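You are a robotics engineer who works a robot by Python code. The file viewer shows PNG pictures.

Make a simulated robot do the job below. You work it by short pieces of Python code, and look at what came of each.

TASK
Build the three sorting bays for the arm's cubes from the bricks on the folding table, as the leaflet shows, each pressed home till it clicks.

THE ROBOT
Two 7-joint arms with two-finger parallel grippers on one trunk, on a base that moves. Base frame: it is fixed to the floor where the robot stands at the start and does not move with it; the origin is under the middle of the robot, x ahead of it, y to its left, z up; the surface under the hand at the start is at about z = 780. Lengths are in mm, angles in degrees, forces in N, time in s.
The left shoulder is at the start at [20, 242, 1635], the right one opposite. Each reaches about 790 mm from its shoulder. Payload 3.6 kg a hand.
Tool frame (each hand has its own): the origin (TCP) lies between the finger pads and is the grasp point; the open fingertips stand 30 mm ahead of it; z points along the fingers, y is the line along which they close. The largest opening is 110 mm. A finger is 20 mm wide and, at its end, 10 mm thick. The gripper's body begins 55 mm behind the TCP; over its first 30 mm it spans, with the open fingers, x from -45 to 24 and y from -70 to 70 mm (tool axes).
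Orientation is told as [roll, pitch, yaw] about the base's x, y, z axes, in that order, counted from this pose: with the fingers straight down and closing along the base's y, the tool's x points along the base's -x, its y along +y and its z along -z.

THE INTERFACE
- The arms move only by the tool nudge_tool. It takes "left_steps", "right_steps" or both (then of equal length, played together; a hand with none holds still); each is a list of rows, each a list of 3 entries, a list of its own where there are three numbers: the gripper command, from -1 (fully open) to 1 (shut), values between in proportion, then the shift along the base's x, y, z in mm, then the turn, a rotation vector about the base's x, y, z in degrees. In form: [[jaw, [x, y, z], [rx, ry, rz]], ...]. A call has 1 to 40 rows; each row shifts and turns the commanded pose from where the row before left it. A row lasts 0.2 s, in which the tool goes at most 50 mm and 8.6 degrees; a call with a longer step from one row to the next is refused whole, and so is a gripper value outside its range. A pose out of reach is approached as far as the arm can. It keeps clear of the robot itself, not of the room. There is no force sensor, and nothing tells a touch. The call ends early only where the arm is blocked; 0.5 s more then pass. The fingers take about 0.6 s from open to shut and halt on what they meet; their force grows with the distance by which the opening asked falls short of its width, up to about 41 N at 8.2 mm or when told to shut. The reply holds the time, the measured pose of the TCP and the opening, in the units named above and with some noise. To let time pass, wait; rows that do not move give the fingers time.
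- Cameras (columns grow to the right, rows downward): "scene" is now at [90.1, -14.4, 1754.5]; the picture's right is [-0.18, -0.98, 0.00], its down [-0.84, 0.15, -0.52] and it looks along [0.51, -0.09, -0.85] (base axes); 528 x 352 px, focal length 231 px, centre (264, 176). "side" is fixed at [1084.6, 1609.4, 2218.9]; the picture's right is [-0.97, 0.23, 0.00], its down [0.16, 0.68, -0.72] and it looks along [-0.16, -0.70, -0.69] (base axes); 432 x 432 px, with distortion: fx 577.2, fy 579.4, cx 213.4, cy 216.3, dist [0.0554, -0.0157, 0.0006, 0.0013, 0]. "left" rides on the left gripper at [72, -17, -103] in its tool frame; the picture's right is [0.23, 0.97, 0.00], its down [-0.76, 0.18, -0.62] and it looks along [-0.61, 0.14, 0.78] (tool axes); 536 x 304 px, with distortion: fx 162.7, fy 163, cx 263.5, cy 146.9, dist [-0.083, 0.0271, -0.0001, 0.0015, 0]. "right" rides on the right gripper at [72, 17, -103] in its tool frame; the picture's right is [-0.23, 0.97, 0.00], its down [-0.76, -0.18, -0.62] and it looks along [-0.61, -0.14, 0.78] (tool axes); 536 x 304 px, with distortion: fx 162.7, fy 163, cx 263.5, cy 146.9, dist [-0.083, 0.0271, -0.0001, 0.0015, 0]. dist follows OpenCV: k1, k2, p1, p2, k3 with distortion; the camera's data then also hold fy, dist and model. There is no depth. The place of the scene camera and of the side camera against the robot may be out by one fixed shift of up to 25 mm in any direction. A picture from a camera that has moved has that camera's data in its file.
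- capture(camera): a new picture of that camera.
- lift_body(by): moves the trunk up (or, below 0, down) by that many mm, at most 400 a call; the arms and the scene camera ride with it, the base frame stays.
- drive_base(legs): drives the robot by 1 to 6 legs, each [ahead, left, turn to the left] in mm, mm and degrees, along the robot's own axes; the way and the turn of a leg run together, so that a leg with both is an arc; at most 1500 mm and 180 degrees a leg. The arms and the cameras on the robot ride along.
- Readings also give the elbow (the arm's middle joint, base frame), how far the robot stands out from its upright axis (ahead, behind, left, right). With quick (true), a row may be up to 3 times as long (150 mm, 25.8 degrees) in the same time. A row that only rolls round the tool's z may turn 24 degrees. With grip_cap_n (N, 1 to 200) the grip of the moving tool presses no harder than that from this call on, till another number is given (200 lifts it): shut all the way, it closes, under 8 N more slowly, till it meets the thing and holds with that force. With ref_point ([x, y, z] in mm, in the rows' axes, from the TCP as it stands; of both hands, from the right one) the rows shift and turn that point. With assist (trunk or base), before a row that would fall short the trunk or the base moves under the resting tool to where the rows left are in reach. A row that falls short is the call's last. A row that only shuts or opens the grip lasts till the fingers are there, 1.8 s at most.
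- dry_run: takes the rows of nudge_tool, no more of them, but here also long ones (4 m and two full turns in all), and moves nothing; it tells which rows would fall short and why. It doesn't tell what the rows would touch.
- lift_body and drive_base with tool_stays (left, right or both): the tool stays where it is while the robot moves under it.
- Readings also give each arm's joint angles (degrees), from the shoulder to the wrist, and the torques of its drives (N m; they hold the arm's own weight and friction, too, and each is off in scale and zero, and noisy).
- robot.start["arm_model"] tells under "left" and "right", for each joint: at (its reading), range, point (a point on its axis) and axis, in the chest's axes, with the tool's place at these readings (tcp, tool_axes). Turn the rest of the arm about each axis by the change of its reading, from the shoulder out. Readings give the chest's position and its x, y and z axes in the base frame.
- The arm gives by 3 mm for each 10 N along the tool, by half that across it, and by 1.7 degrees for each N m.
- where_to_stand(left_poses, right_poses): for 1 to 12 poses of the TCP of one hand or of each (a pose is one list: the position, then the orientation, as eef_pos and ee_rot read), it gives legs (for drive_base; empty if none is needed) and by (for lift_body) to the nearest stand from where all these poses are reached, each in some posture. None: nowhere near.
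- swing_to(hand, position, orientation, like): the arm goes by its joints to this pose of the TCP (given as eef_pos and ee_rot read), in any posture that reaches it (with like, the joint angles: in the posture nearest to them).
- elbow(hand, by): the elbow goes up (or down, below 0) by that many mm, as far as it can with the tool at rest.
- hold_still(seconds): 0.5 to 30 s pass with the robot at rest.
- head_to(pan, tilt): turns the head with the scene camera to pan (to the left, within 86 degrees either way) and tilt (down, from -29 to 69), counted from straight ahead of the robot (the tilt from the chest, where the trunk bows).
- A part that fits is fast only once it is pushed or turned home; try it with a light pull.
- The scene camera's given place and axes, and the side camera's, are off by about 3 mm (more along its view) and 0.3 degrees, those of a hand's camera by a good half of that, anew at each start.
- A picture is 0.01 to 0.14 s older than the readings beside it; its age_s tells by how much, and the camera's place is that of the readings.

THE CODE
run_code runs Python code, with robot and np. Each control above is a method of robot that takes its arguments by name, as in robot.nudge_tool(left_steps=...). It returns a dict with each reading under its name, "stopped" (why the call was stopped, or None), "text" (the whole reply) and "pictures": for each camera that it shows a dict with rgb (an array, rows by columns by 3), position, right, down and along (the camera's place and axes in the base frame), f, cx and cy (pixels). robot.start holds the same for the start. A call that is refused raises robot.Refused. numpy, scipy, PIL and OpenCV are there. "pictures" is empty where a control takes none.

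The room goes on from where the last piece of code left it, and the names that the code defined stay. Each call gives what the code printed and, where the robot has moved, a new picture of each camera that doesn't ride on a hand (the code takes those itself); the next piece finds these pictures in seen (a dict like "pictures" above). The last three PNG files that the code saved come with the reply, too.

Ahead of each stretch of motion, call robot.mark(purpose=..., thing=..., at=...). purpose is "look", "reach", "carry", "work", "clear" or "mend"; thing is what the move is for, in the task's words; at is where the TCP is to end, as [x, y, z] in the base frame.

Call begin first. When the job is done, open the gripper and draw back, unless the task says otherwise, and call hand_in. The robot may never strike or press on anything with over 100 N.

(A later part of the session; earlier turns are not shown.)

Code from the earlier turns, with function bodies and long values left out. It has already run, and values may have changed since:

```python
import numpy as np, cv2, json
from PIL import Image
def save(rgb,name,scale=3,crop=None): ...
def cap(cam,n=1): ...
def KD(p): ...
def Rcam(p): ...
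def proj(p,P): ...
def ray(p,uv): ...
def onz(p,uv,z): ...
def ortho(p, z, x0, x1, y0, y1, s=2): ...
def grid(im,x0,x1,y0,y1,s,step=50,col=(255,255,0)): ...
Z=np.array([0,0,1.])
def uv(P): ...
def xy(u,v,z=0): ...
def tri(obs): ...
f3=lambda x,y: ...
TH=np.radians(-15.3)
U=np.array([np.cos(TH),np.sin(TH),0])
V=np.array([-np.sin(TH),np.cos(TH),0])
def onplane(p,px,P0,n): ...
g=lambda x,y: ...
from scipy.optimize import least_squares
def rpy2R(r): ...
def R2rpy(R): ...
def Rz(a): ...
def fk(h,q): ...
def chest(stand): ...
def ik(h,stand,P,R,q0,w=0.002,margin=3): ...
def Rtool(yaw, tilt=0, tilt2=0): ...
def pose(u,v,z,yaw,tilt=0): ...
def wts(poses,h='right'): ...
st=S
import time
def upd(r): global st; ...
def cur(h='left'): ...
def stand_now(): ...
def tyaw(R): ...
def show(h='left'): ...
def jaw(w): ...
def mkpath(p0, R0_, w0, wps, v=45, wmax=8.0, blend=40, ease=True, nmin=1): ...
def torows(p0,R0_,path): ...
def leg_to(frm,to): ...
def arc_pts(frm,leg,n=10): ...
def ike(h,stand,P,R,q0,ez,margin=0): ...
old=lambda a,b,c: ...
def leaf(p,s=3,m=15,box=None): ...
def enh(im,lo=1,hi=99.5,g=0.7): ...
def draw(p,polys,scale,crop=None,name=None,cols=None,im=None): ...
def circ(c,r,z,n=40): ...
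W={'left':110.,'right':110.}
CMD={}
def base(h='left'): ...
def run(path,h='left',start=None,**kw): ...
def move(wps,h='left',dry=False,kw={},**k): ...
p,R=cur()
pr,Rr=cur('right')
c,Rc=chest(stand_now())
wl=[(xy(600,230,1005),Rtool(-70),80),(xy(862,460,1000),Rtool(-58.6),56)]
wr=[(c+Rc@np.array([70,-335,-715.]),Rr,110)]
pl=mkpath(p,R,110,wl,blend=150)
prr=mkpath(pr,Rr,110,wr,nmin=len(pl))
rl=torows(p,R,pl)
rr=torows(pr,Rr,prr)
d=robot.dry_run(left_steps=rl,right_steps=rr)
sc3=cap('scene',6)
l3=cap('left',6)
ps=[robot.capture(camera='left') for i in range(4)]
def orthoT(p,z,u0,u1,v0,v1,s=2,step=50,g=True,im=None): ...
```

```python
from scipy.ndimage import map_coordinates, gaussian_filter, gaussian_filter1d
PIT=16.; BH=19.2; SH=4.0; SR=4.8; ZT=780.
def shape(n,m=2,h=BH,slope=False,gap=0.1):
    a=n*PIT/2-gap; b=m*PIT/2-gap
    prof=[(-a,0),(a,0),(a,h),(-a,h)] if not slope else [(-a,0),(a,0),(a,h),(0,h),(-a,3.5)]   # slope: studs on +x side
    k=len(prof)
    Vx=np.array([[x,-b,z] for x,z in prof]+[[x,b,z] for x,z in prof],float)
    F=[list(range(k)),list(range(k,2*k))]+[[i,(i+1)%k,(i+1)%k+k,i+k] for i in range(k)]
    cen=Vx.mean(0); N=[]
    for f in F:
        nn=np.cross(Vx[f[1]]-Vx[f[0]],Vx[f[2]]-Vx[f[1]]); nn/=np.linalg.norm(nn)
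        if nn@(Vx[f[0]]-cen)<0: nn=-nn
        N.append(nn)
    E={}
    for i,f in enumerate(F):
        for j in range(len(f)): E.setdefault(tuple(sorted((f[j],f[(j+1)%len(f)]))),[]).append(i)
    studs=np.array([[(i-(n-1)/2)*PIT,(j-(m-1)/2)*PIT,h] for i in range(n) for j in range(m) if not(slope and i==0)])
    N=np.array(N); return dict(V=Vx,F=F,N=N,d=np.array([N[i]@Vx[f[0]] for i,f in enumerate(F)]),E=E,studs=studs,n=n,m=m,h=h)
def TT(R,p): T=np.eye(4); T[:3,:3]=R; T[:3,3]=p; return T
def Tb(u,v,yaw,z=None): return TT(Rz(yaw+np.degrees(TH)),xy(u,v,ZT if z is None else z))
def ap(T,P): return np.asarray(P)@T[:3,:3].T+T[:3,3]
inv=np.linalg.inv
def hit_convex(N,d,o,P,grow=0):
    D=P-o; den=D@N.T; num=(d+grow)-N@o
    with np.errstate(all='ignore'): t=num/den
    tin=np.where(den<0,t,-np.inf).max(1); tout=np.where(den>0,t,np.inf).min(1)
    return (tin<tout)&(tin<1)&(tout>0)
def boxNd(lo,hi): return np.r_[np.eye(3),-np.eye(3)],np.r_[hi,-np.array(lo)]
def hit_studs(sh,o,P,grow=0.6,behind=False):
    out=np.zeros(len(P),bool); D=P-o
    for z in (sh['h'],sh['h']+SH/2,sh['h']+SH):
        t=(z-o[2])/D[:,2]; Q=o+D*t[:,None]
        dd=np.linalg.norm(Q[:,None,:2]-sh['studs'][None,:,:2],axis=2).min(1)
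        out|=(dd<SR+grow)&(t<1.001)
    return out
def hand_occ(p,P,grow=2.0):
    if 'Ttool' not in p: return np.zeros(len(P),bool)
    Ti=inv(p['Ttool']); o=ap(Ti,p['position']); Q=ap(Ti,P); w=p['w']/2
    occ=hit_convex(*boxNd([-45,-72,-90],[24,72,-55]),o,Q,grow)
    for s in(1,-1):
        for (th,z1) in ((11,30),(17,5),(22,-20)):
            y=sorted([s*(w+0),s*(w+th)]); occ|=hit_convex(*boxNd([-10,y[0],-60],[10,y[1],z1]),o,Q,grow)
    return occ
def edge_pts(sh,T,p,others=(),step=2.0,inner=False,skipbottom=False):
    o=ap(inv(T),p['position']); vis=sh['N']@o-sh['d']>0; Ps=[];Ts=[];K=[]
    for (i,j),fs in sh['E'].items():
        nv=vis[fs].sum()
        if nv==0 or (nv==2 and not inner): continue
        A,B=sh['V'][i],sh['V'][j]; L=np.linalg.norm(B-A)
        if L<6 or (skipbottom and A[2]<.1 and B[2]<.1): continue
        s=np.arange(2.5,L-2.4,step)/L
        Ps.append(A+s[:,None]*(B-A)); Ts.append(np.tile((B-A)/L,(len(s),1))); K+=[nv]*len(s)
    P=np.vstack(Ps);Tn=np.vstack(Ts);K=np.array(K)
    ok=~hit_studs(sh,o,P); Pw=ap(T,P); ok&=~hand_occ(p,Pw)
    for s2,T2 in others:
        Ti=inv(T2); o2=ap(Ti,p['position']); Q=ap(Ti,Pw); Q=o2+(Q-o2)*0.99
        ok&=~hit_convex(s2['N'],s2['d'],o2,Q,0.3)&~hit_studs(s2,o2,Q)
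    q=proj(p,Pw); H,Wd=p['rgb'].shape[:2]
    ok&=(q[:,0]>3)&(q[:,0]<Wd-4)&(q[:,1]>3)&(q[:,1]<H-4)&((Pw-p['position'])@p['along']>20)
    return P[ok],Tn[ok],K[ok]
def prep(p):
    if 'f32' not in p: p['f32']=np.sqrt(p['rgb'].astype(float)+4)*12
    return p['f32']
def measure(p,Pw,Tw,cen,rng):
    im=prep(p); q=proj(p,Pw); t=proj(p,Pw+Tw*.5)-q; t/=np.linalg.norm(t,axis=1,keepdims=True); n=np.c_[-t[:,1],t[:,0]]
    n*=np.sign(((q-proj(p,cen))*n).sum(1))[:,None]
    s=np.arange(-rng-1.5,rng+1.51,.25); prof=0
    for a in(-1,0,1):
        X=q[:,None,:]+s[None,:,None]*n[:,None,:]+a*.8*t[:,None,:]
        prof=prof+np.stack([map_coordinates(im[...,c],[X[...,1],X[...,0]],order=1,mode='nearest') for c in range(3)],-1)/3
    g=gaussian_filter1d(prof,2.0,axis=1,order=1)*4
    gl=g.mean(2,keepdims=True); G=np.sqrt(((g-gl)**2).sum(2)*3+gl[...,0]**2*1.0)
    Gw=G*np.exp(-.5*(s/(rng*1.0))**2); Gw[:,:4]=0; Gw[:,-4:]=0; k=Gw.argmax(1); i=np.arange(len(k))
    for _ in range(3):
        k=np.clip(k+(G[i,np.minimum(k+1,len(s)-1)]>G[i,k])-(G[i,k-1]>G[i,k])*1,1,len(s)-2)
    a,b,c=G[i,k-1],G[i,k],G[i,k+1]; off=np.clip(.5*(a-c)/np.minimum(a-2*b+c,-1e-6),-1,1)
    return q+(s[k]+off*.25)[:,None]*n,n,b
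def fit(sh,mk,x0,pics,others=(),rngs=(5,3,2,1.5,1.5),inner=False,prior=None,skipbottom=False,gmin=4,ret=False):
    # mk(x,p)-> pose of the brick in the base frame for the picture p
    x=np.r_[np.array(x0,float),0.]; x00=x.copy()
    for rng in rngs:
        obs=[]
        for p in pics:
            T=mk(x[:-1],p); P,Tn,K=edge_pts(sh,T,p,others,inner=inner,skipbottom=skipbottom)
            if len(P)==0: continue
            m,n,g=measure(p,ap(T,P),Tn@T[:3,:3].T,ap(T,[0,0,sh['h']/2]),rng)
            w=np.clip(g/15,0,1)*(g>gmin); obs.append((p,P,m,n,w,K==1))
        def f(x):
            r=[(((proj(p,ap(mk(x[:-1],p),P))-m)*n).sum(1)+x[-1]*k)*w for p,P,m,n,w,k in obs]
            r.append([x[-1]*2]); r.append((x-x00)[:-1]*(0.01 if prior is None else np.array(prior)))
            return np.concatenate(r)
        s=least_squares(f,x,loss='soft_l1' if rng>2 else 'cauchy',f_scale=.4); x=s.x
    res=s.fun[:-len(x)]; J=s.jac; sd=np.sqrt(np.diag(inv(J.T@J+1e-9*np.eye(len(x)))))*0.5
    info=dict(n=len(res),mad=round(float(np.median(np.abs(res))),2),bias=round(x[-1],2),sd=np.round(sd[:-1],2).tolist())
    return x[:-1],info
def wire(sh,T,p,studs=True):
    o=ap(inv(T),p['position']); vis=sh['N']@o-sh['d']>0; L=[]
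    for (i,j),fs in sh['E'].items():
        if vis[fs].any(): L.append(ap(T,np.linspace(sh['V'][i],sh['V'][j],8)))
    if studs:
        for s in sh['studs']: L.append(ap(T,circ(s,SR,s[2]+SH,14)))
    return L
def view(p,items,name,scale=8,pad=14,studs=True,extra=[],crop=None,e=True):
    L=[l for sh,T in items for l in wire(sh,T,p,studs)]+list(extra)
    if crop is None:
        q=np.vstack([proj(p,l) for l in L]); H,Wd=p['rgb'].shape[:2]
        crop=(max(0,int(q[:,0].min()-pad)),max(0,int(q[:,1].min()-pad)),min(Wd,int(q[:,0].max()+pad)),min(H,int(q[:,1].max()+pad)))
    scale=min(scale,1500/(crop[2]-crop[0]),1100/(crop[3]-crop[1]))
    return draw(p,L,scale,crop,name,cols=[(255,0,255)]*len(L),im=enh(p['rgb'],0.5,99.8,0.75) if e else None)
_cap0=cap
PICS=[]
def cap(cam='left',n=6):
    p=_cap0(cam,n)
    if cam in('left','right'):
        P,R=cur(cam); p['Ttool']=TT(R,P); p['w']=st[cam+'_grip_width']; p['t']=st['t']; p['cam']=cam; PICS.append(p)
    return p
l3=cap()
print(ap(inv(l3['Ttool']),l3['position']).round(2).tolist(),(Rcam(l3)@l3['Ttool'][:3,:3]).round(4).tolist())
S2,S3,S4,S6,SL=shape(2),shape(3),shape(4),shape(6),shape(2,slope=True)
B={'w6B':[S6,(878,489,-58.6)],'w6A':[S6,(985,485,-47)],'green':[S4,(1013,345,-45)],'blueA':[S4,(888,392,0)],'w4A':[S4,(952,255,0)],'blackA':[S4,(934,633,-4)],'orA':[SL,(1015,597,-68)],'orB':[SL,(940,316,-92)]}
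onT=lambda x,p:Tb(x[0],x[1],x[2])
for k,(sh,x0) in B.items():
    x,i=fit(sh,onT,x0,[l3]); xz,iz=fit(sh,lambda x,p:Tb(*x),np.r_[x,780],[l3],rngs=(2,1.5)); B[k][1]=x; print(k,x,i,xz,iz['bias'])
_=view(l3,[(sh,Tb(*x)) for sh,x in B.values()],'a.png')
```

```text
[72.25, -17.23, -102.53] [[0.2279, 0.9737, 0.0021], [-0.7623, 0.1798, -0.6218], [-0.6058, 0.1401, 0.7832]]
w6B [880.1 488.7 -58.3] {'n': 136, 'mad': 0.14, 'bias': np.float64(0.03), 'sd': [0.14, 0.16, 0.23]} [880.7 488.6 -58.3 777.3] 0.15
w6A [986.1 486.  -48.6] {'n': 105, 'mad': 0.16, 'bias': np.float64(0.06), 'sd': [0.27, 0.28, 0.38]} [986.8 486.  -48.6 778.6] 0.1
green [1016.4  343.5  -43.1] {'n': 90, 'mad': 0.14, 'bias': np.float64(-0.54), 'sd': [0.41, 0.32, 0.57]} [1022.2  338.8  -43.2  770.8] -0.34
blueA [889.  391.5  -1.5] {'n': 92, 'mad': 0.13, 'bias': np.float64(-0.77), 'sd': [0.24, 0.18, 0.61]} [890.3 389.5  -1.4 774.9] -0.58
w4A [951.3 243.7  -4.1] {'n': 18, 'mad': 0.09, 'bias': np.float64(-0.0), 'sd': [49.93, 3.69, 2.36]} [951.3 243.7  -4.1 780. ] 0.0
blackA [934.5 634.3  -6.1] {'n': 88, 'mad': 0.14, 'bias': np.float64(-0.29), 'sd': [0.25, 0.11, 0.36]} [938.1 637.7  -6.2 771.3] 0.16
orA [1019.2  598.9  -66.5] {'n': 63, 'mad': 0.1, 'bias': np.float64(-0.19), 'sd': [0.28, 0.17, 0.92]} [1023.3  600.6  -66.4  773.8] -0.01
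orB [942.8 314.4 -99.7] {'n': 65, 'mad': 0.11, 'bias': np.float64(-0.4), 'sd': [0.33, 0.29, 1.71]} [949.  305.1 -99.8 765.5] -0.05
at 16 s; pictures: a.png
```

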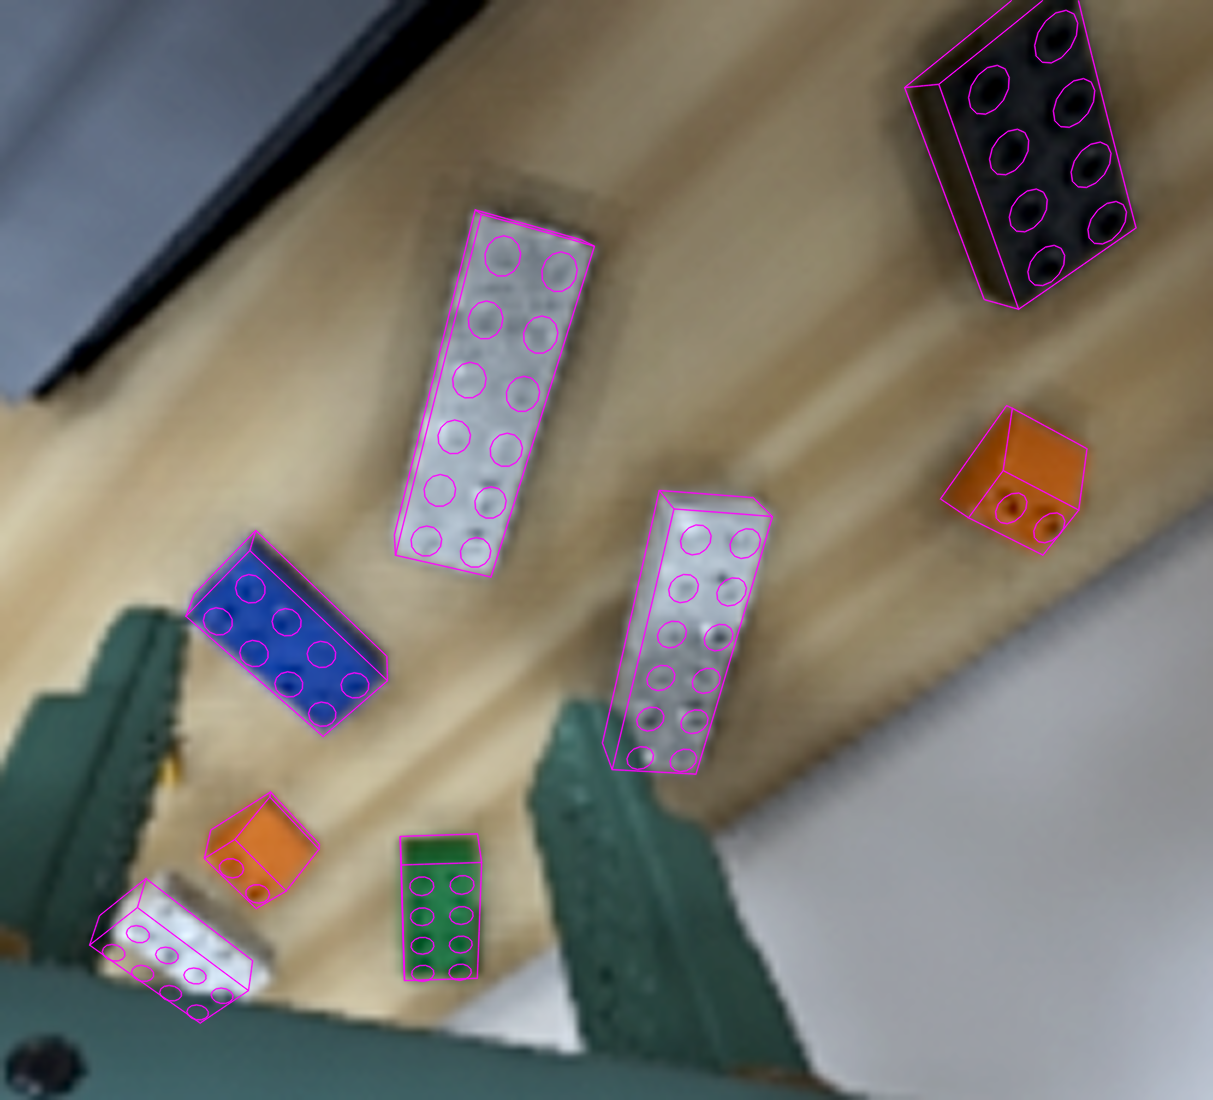

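```python
r=upd(robot.lift_body(by=-220,tool_stays='left')); show()
u_,v_,a_=B['w6B'][1]
r=move([(xy(u_,v_,872),Rtool(a_),54)]); show()
l4=cap()
print(ap(inv(l4['Ttool']),l4['position']).round(2).tolist(),(Rcam(l4)@l4['Ttool'][:3,:3]).round(4).tolist())
for k in ('w6B','w6A','blueA'):
    sh,x0=B[k]
    x,i=fit(sh,onT,x0,[l4]); xz,iz=fit(sh,lambda x,p:Tb(*x),np.r_[x,780],[l4],rngs=(2,1.5)); x2,i2=fit(sh,lambda x,p:Tb(*x),np.r_[x,780],[l3,l4],rngs=(2,1.5)); print(k,x,i,xz,iz['bias'],x2,i2)
    if k=='w6B': _=view(l4,[(sh,Tb(*x2))],'b.png',pad=40)
save(l4['rgb'],'a.png',3)
```

```text
t 19.7 stopped None left tcp [ 861.9  460.6 1000. ] rot [  0.2   0.1 -58.5] w 55.7 elbow [ 667.5  671.7 1203.2] q [-66.5, 41.1, 70.8, 109.2, 108.9, -108.2, 29.2] stand [ 233.1  440.6  -80.  -348.7]
t 21.1 stopped None left tcp [879.4 487.1 873.1] rot [ -0.3   0.2 -58.5] w 54.2 elbow [ 634.3  630.7 1093.8] q [-41.2, 31.7, 57.9, 91.3, 86.8, -105.5, 9.7] stand [ 233.1  440.6  -80.  -349.8]
[72.71, -18.36, -102.85] [[0.2249, 0.9744, 0.0001], [-0.7606, 0.1755, -0.625], [-0.609, 0.1404, 0.7806]]
w6B [882.1 484.7 -58.7] {'n': 133, 'mad': 0.16, 'bias': np.float64(0.23), 'sd': [0.11, 0.16, 0.16]} [883.6 483.7 -58.7 773. ] 0.76 [879.5 488.2 -58.6 784. ] {'n': 269, 'mad': 0.14, 'bias': np.float64(-0.07), 'sd': [0.18, 0.16, 0.13, 0.62]}
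w6A [987.9 484.5 -48.4] {'n': 38, 'mad': 0.09, 'bias': np.float64(0.04), 'sd': [0.48, 0.61, 1.23]} [985.8 484.6 -48.4 782.7] -0.0 [984.3 485.2 -48.2 784.8] {'n': 142, 'mad': 0.19, 'bias': np.float64(-0.1), 'sd': [1.1, 0.32, 0.33, 1.72]}
blueA [888.7 388.2  -1.4] {'n': 20, 'mad': 0.06, 'bias': np.float64(0.0), 'sd': [0.51, 0.87, 2.26]} [888.7 388.2  -1.4 780. ] 0.0 [887.8 393.2  -1.7 784.5] {'n': 113, 'mad': 0.18, 'bias': np.float64(-0.97), 'sd': [0.37, 0.51, 0.6, 1.04]}
at 21 s; pictures: scene, side, b.png, a.png
```

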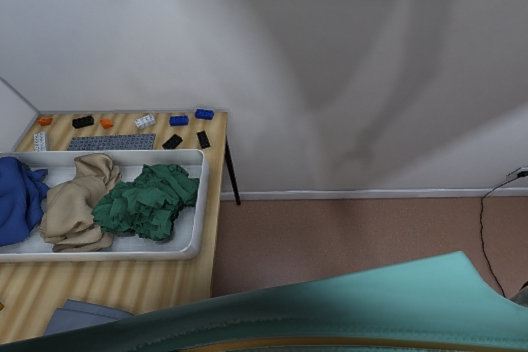

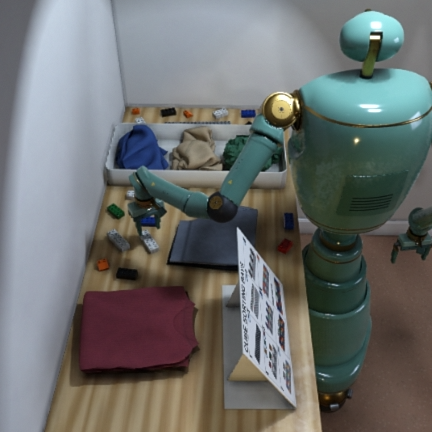

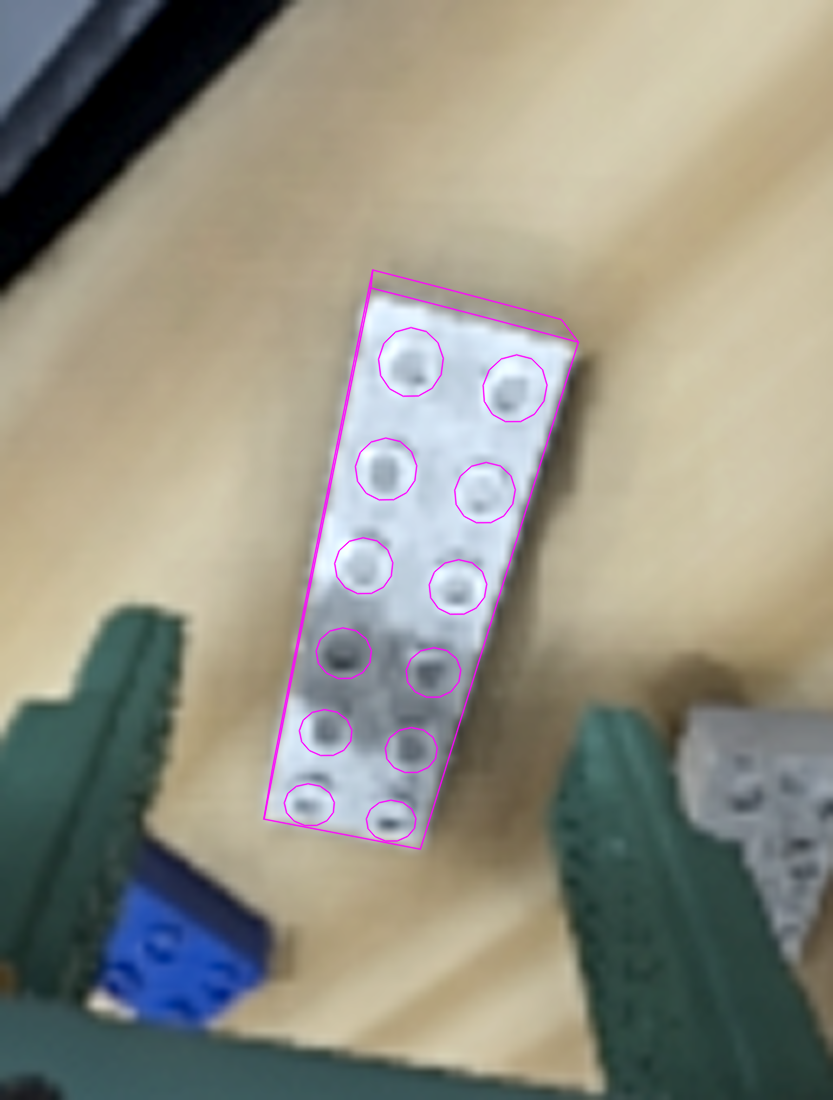

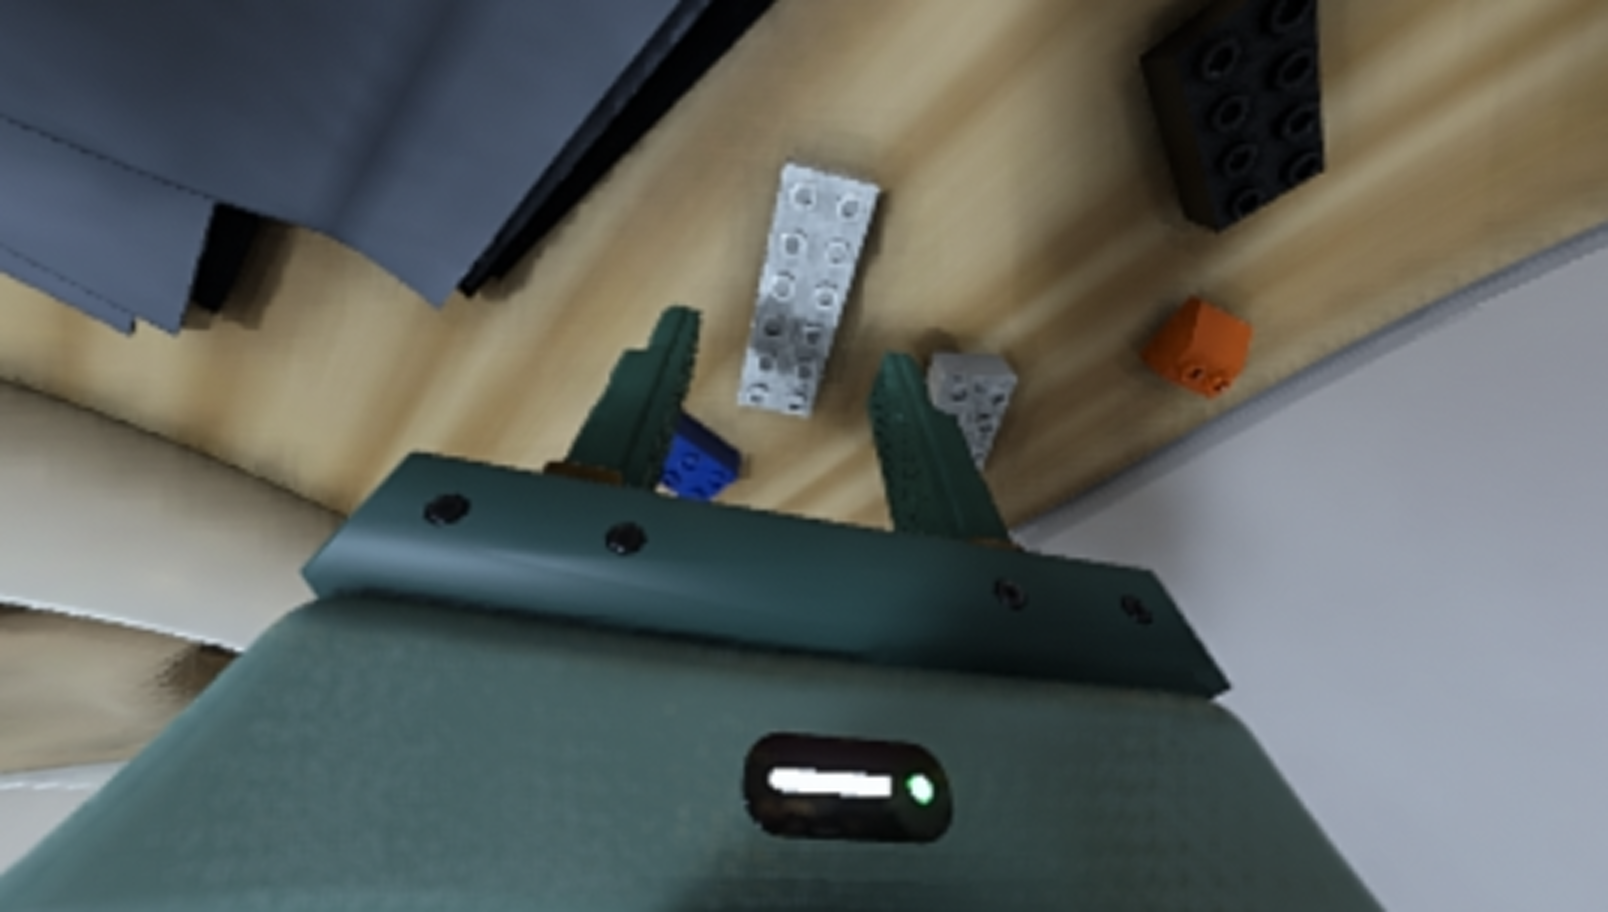

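```python
for i in range(3):
    r=upd(robot.hold_still(seconds=0.5)); q=_cap0('left',1); print(st['left_eef_pos'],st['left_ee_rot'],q['position'].tolist(),q['right'].tolist(),q['along'].tolist(),st['left_joint angles'])
x,i=fit(S6,onT,B['w6B'][1],[l4],inner=True,skipbottom=True,rngs=(2,1.5,1.5)); print(x,i)
for pp in([l3],[l4],[l3,l4]):
    x2,i2=fit(S6,lambda x,p:Tb(*x),np.r_[x,780],pp,inner=True,skipbottom=True,rngs=(2,1.5,1.5)); print(x2,i2)
    x2,i2=fit(S4,lambda x,p:Tb(*x),np.r_[B['blackA'][1],780],pp,rngs=(3,2,1.5,1.5)); print('black',x2,i2)
    x2,i2=fit(SL,lambda x,p:Tb(*x),np.r_[B['orA'][1],780],pp,rngs=(3,2,1.5,1.5)); print('or',x2,i2)
_=view(l4,[(SL,Tb(*x2))],'a.png',scale=16)
```

```text
[976.8, 238.0, 873.4] [-0.2, 0.1, -73.8] [939.3, 302.5, 976.6] [0.8729, 0.488, -0.0028] [0.3016, -0.5439, -0.783] [-41.3, 31.7, 58.0, 91.4, 86.7, -105.5, 9.8]
[976.8, 238.1, 873.4] [-0.2, 0.1, -73.8] [939.3, 302.6, 976.6] [0.8729, 0.488, -0.0028] [0.3016, -0.5438, -0.7831] [-41.3, 31.7, 58.0, 91.4, 86.7, -105.5, 9.8]
[976.8, 238.0, 873.4] [-0.2, 0.1, -73.8] [939.3, 302.5, 976.6] [0.8729, 0.4879, -0.0028] [0.3016, -0.5439, -0.783] [-41.3, 31.7, 58.0, 91.4, 86.7, -105.5, 9.8]
[880.3 486.9 -58.6] {'n': 142, 'mad': 0.16, 'bias': np.float64(0.53), 'sd': [0.13, 0.12, 0.17]}
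[879.  488.4 -58.5 771.6] {'n': 144, 'mad': 0.13, 'bias': np.float64(1.57), 'sd': [0.33, 0.2, 0.24, 2.5]}
black [938.1 637.7  -6.2 771.3] {'n': 90, 'mad': 0.11, 'bias': np.float64(0.16), 'sd': [2.53, 2.44, 0.36, 6.22]}
or [1023.3  600.6  -66.4  773.8] {'n': 63, 'mad': 0.1, 'bias': np.float64(-0.01), 'sd': [5.71, 2.35, 0.93, 8.55]}
[880.1 487.1 -58.6 781.7] {'n': 141, 'mad': 0.18, 'bias': np.float64(0.23), 'sd': [0.17, 0.2, 0.16, 1.1]}
black [937.2 634.7  -6.4 778.1] {'n': 73, 'mad': 0.08, 'bias': np.float64(0.01), 'sd': [0.95, 0.81, 0.25, 1.55]}
or [1024.7  598.7  -66.1  776.9] {'n': 61, 'mad': 0.12, 'bias': np.float64(0.01), 'sd': [3.71, 1.1, 0.75, 3.59]}
[879.1 488.5 -58.5 784.3] {'n': 285, 'mad': 0.23, 'bias': np.float64(-0.0), 'sd': [0.15, 0.18, 0.13, 0.69]}
black [936.3 634.3  -6.4 779.1] {'n': 163, 'mad': 0.18, 'bias': np.float64(-0.13), 'sd': [0.54, 0.36, 0.23, 0.76]}
or [1013.9  596.1  -66.5  787.5] {'n': 124, 'mad': 0.24, 'bias': np.float64(-0.54), 'sd': [1.07, 0.39, 0.74, 1.14]}
at 23 s; pictures: scene, side, a.png
```

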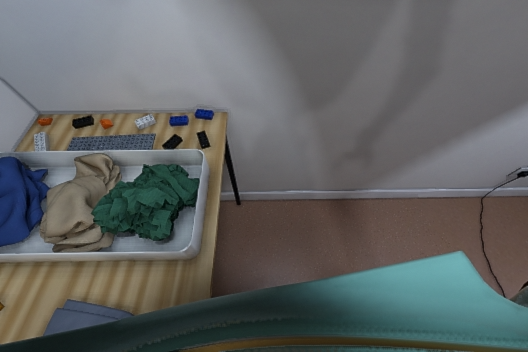

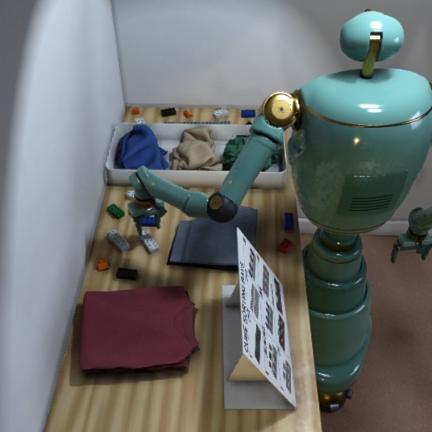

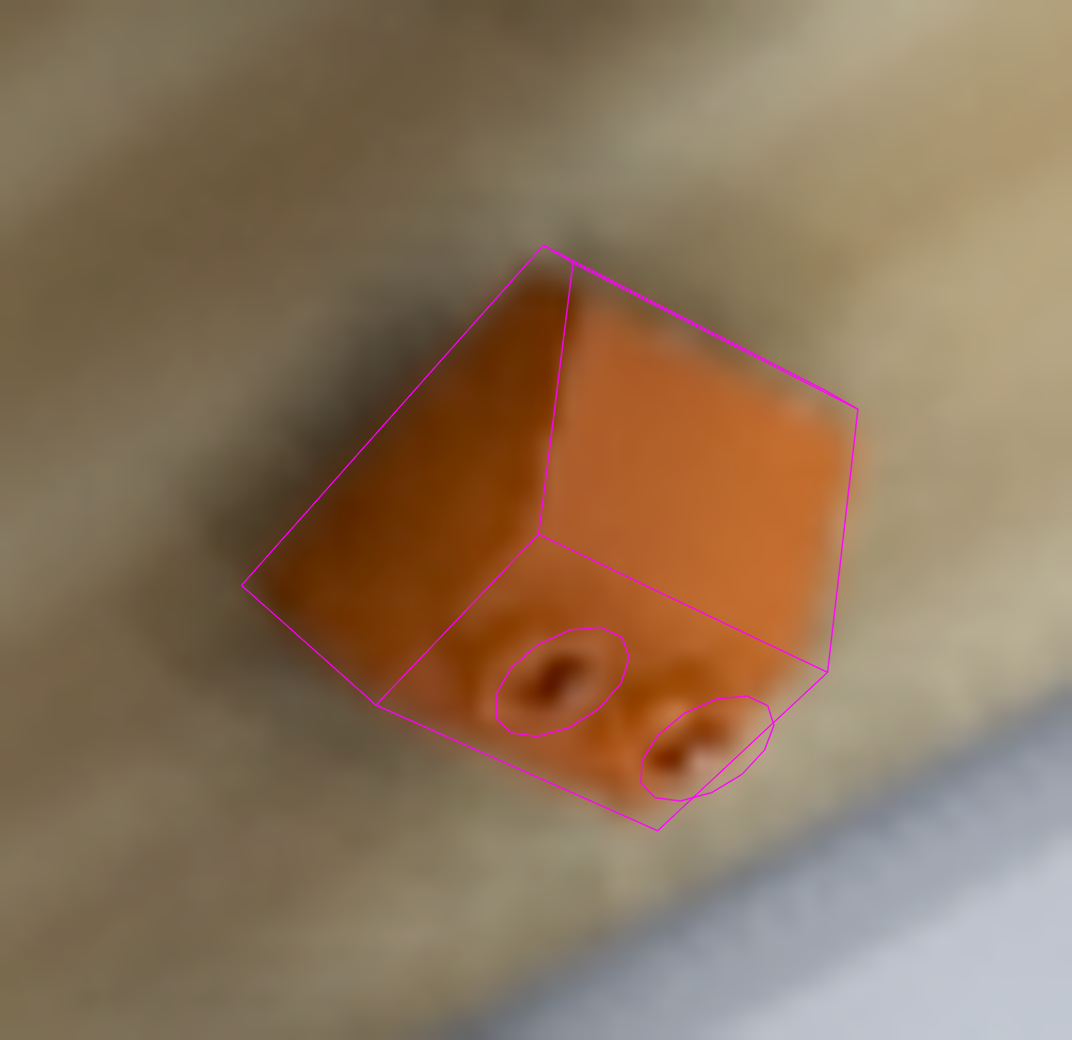

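```python
r=upd(robot.elbow(hand='left',by=-55)); show()
r=move([(xy(880.3,487,818),Rtool(-58.6),50)],v=35); show()
l5=cap()
print(ap(inv(l5['Ttool']),l5['position']).round(2).tolist())
x2,i2=fit(S6,lambda x,p:Tb(*x),np.r_[880.3,487,-58.6,780],[l5],inner=True,skipbottom=True,rngs=(3,2,1.5,1.5)); print(x2,i2)
x2,i2=fit(S6,lambda x,p:Tb(*x),np.r_[880.3,487,-58.6,780],[l4,l5],inner=True,skipbottom=True,rngs=(3,2,1.5,1.5)); print(x2,i2)
def fingers(p):
    L=[];w=p['w']/2
    for s in(1,-1):
        L.append(ap(p['Ttool'],[[10,s*w,-40],[10,s*w,30],[-10,s*w,30],[-10,s*w,-40]])); L.append(ap(p['Ttool'],[[10,s*w,30],[10,s*(w+10),30],[10,s*(w+10),0]]))
    return L
_=view(l5,[(S6,Tb(*x2))],'a.png',extra=fingers(l5))
```

```text
t 23.7 stopped None left tcp [878.8 489.  873.2] rot [ -0.2   0.1 -58.5] w 54.2 elbow [ 607.7  589.4 1044.8] q [-26.2, 24.8, 66.7, 91.1, 80.3, -122.2, 7.3] stand [ 233.1  440.6  -80.  -349.9]
t 24.7 stopped None left tcp [880.2 486.3 817.5] rot [ -0.   -0.2 -58.6] w 50.3 elbow [ 604.8  570.4 1036.2] q [-22.7, 23.7, 62.7, 82.0, 69.6, -108.9, -2.9] stand [ 233.1  440.6  -80.  -349.9]
[70.66, -16.35, -103.45]
[881.3 488.6 -58.3 783.8] {'n': 111, 'mad': 0.13, 'bias': np.float64(-0.15), 'sd': [0.24, 0.29, 0.22, 1.48]}
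[880.4 489.4 -58.5 790.6] {'n': 246, 'mad': 0.27, 'bias': np.float64(-2.29), 'sd': [0.15, 0.18, 0.17, 0.83]}
at 25 s; pictures: scene, side, a.png
```

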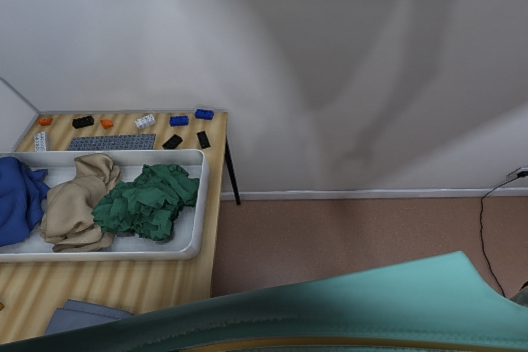

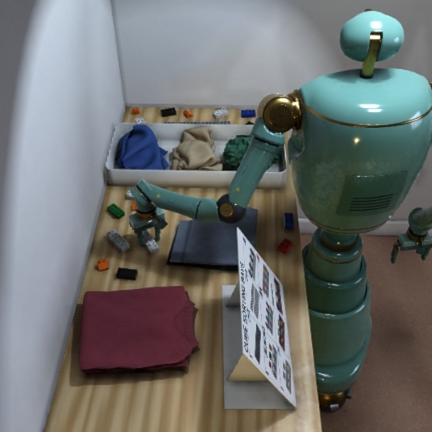

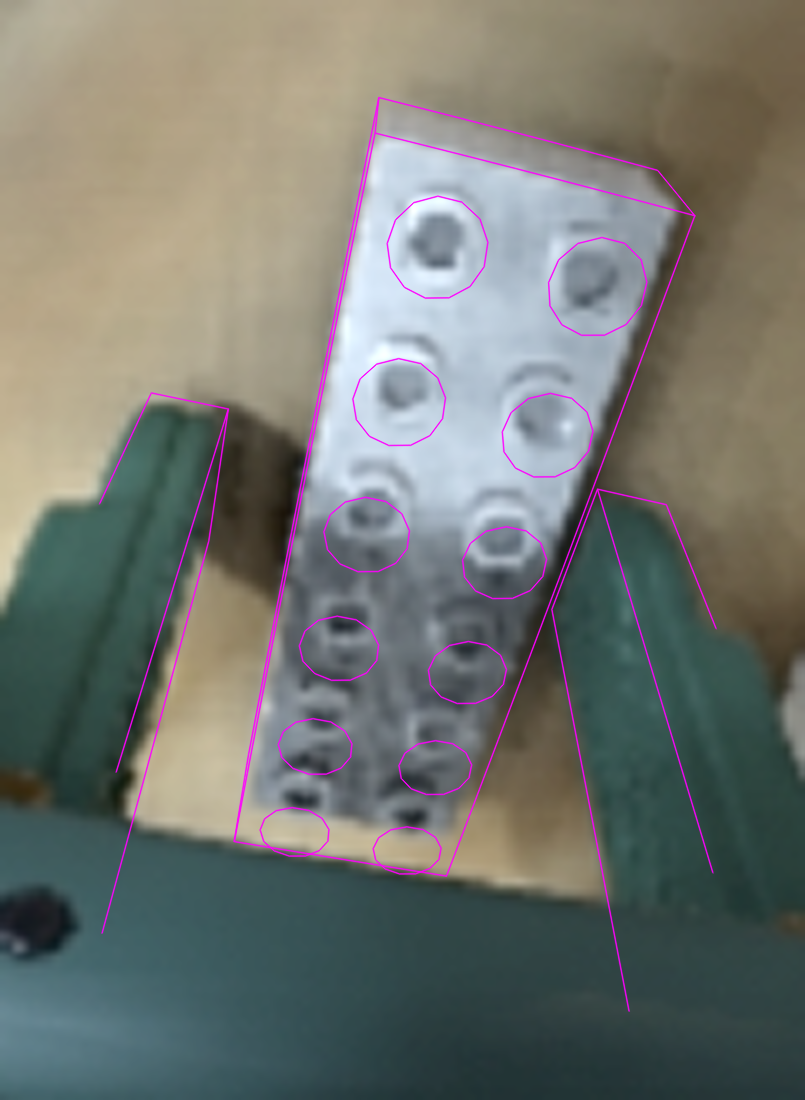

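```python
SS=3
def _raytab(p):
    H,Wd=p['rgb'].shape[:2]; K,D=KD(p)
    xs=(np.arange(Wd*SS)+.5)/SS-.5; ys=(np.arange(H*SS)+.5)/SS-.5
    X,Y=np.meshgrid(xs,ys)
    n=cv2.undistortPointsIter(np.c_[X.ravel(),Y.ravel()].reshape(-1,1,2),K,D,None,None,(cv2.TERM_CRITERIA_COUNT|cv2.TERM_CRITERIA_EPS,60,1e-8)).reshape(H*SS,Wd*SS,2)
    return np.dstack([n,np.ones((H*SS,Wd*SS))]).astype(np.float32)
RT=_raytab(l5)
GEO=dict(SR=4.7,RI=3.2,SH=4.4,HD=4.4)
def cast(sh,o,D,G=None,soft=None):
    # o (3,), D (N,3) in the brick's frame -> depth, label (0 none; 1..7 faces; 8 ring, 9 side, 10 inner wall, 11 floor)
    G=G or GEO
    den=D@sh['N'].T.astype(np.float32); num=(sh['d']-sh['N']@o).astype(np.float32)
    with np.errstate(all='ignore'): t=num/den
    ti=np.where(den<0,t,-np.inf); k=ti.argmax(1); tin=ti.max(1); tout=np.where(den>0,t,np.inf).min(1)
    hit=(tin<tout)&(tin>0); lab=np.where(hit,k+1,0); dep=np.where(hit,tin,np.inf)
    h=sh['h']; st_=sh['studs']; lo=st_[:,:2].min(0); hi=st_[:,:2].max(0)
    dz=np.minimum(D[:,2],-1e-6)
    t1=(h+G['SH']-o[2])/dz; t0=(h-o[2])/dz
    A=o[:2]+D[:,:2]*t1[:,None]; Bq=o[:2]+D[:,:2]*t0[:,None]
    near=lambda Q:np.clip(np.round((Q-lo)/PIT)*PIT+lo,lo,hi)
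    C=near(A); d1=np.linalg.norm(A-C,axis=1)
    side=np.zeros(len(D),bool); E=Bq-A; EE=(E*E).sum(1)+1e-9
    for Cc in (C,near(Bq)):
        s=np.clip(((Cc-A)*E).sum(1)/EE,0,1); side|=np.linalg.norm(A+E*s[:,None]-Cc,axis=1)<G['SR']
    lab=np.where(side,9,lab); dep=np.where(side,t1,dep)
    lab=np.where(d1<G['SR'],8,lab)
    fl=np.linalg.norm(A+E*(G['HD']/G['SH'])-C,axis=1)<G['RI']
    lab=np.where(d1<G['RI'],np.where(fl,11,10),lab)
    return dep,lab
def render(p,items,roi,G=None):
    x0,y0,x1,y1=roi; Dc=RT[y0*SS:y1*SS,x0*SS:x1*SS].reshape(-1,3); Rc=Rcam(p)
    dep=np.full(len(Dc),np.inf); lab=np.zeros(len(Dc),int)
    for i,(sh,T) in enumerate(items):
        d,l=cast(sh,ap(inv(T),p['position']).astype(np.float32),Dc@(Rc@T[:3,:3]).astype(np.float32),G)
        m=d<dep; dep[m]=d[m]; lab[m]=l[m]+12*i
    return lab.reshape((y1-y0)*SS,(x1-x0)*SS),dep.reshape((y1-y0)*SS,(x1-x0)*SS)
def roi_of(p,sh,T,pad=7,clip=None):
    Vv=np.r_[sh['V'],sh['V']+[0,0,5]]; L=np.vstack([np.linspace(Vv[i],Vv[j],12) for i in range(len(Vv)) for j in range(i)])
    L=ap(T,L); c=(L-p['position'])@Rcam(p).T; L=L[(c[:,2]>10)&(np.hypot(c[:,0],c[:,1])<2.3*c[:,2])]
    q=proj(p,L); H,Wd=p['rgb'].shape[:2]
    return (max(0,int(q[:,0].min()-pad)),max(0,int(q[:,1].min()-pad)),min(Wd,int(q[:,0].max()+pad)),min(H if clip is None else clip,int(q[:,1].max()+pad)))
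BODY=np.array([[0,303],[0,290],[85,212],[99,192],[135,148],[181,152],[200,154],[222,162],[320,178],[340,179],[386,188],[412,229],[412,236],[470,303]])
def handmask(p):
    m=np.zeros(p['rgb'].shape[:2],np.uint8); cv2.fillPoly(m,[BODY.astype(np.int32)],1)
    w=p['w']/2; Tc=TT(Rcam(p).T,p['position'])@inv(MOUNT)
    for s in(1,-1):
        for th,z1,xx in((10,30,10),(17,10,10.5),(22,-15,11),(26,-45,12)):
            P=np.array([[x,s*y,z] for x in(-xx,xx) for y in(w,w+th) for z in(-60,z1)])
            cv2.fillConvexPoly(m,cv2.convexHull(np.round(proj(p,ap(Tc,P))).astype(np.int32)),1)
    return cv2.dilate(m,np.ones((5,5),np.uint8))>0
Rm=np.array([[0.2278,0.9737,0],[-0.7616,0.1781,-0.6230],[-0.6067,0.1419,0.7822]]); uu,_,vv=np.linalg.svd(Rm); Rm=uu@vv
MOUNT=TT(Rm.T,[72.1,-17.0,-103.2])
def rfit(sh,mk,x0,pics,others=None,steps=None,sig=(1.6,1.0,0.7,0.7),G=None,Gx=None,prior=None,dbg=None,near=4,rmax=None):
    x=np.array(x0,float); steps=np.array(steps if steps is not None else [.25]*len(x)); x00=x.copy()
    for sg in sig:
      for it in range(2):
        Js=[];rs=[];dbgs=[]
        for p in pics:
            T=mk(x,p); roi=roi_of(p,sh,T,clip=200); x0_,y0_,x1_,y1_=roi
            if x1_-x0_<8 or y1_-y0_<8: continue
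            Gf=(lambda x:Gx(x)) if Gx else (lambda x:G)
            lab,dep=render(p,[(sh,T)],roi,Gf(x)); hh,ww=y1_-y0_,x1_-x0_
            valid=~handmask(p)[y0_:y1_,x0_:x1_]
            ot=others(p) if callable(others) else others
            if ot:
                l2,d2=render(p,ot,roi); occ=((l2>0)&(d2<dep-0.5)&((lab>0)|(d2<np.inf)&(d2<np.nanmin(np.where(lab>0,dep,np.inf))))).astype(np.float32)
                valid&=~(cv2.dilate(cv2.resize(occ,(ww,hh),interpolation=cv2.INTER_AREA),np.ones((3,3)))>0)
            fg=cv2.resize((lab>0).astype(np.float32),(ww,hh),interpolation=cv2.INTER_AREA)>0
            valid&=cv2.dilate(fg.astype(np.uint8),cv2.getStructuringElement(cv2.MORPH_ELLIPSE,(2*near+1,2*near+1)))>0
            if rmax is not None:
                dd=cv2.resize(np.where(lab>0,dep,0).astype(np.float32),(ww,hh),interpolation=cv2.INTER_AREA); valid&=cv2.dilate(dd,np.ones((9,9)))<rmax
            if valid.sum()<30: continue
            vf=valid.astype(np.float32); nb=cv2.GaussianBlur(vf,(0,0),3.0)+1e-6
            def hp(im):
                im=im.reshape(hh,ww,-1); 
                return np.stack([(im[...,c]-cv2.GaussianBlur(im[...,c]*vf,(0,0),3.0)/nb)[valid] for c in range(im.shape[2])],1)
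            blur=lambda im,s_:cv2.resize(cv2.GaussianBlur(im,(0,0),s_*SS),(ww,hh),interpolation=cv2.INTER_AREA)
            obs=np.log(p['rgb'][y0_:y1_,x0_:x1_].astype(np.float32)+25)
            if sg>0.75: obs=cv2.GaussianBlur(obs,(0,0),np.sqrt(sg**2-.7**2))
            Y=hp(obs); ids=[k for k in np.unique(lab) if k>0]
            A=np.hstack([hp(blur((lab==k).astype(np.float32),sg*.85)) for k in ids]); w=np.ones(len(Y))
            for _ in range(3):
                Cf=np.linalg.solve((A*w[:,None]).T@A+1e-2*np.eye(len(ids)),(A*w[:,None]).T@Y); Rr=Y-A@Cf
                e=np.linalg.norm(Rr,axis=1); s_=np.median(e)*2+1e-4; w=1/(1+(e/s_)**2)
            lut=np.zeros((13,3),np.float32); lut[ids]=Cf
            def img(x): return hp(blur(lut[render(p,[(sh,mk(x,p))],roi,Gf(x))[0]],sg*.85))
            J=[]
            for j in range(len(x)):
                d=np.zeros(len(x)); d[j]=steps[j]; dj=(img(x+d)-img(x-d))/(2*steps[j])
                dj-=A@np.linalg.solve((A*w[:,None]).T@A+1e-2*np.eye(len(ids)),(A*w[:,None]).T@dj); J.append((dj*np.sqrt(w)[:,None]).ravel()/s_)
            Js.append(np.array(J).T); rs.append((Rr*np.sqrt(w)[:,None]).ravel()/s_)
            if dbg:
                o1=np.zeros((hh,ww,3));o2=o1.copy(); o1[valid]=Y; o2[valid]=A@Cf; dbgs.append(np.hstack([o1,o2,o1-o2]))
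            r2=1-(w*e**2).sum()/(w*(Y**2).sum(1)).sum()
        J=np.vstack(Js)/4; r=np.concatenate(rs)/4; Pm=np.diag(1/np.array(prior if prior is not None else [30.]*len(x))**2)
        Hs=J.T@J+Pm; dx=np.linalg.solve(Hs,J.T@r-Pm@(x-x00)); x=x+np.clip(dx*1.2,-8*steps,8*steps)
    if dbg:
        o=dbgs[-1]; save(np.clip(128+o*128/np.percentile(np.abs(o),99.7),0,255).astype(np.uint8),dbg,min(8,1500/o.shape[1]))
    return x,dict(r2=round(float(r2),2),sd=np.sqrt(np.diag(inv(Hs))).round(2).tolist(),last=round(float(np.abs(dx).max()),2))
t0=time.time()
for p in(l3,l4,l5):
    print(rfit(S6,lambda x,p:Tb(*x),[880.3,487,-58.5,781],[p],steps=[.25,.25,.3,.5],dbg='a.png'),time.time()-t0)
x,i=rfit(S6,lambda x,p:Tb(*x[:4]),[880.3,487,-58.5,781,4.7,3.2,4.4,4.4],[l5],steps=[.25,.25,.3,.5,.2,.2,.3,.5],Gx=lambda x:dict(SR=x[4],RI=x[5],SH=x[6],HD=x[7]),dbg='b.png',sig=(1,.7,.7,.7,.7)); print(x.round(2).tolist(),i)
_=view(l5,[(S6,Tb(*x[:4]))],'c.png',extra=fingers(l5))
```

```text
(array([881.1, 488.3, -58.4, 776.4]), {'r2': 0.84, 'sd': [0.42, 0.31, 0.38, 1.49], 'last': 0.31}) 2.5999956130981445
(array([880.3, 487.3, -58.7, 781.6]), {'r2': 0.74, 'sd': [0.24, 0.2, 0.24, 0.66], 'last': 0.01}) 6.557276725769043
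(array([881.9, 488.4, -58.7, 781.2]), {'r2': 0.69, 'sd': [0.17, 0.14, 0.17, 0.39], 'last': 0.04}) 12.37382984161377
[881.7, 488.37, -58.66, 782.04, 4.84, 2.76, 3.53, 2.8] {'r2': 0.7, 'sd': [0.18, 0.14, 0.17, 0.54, 0.17, 0.16, 0.51, 1.79], 'last': 0.09}
at 25 s; pictures: a.png, b.png, c.png
```

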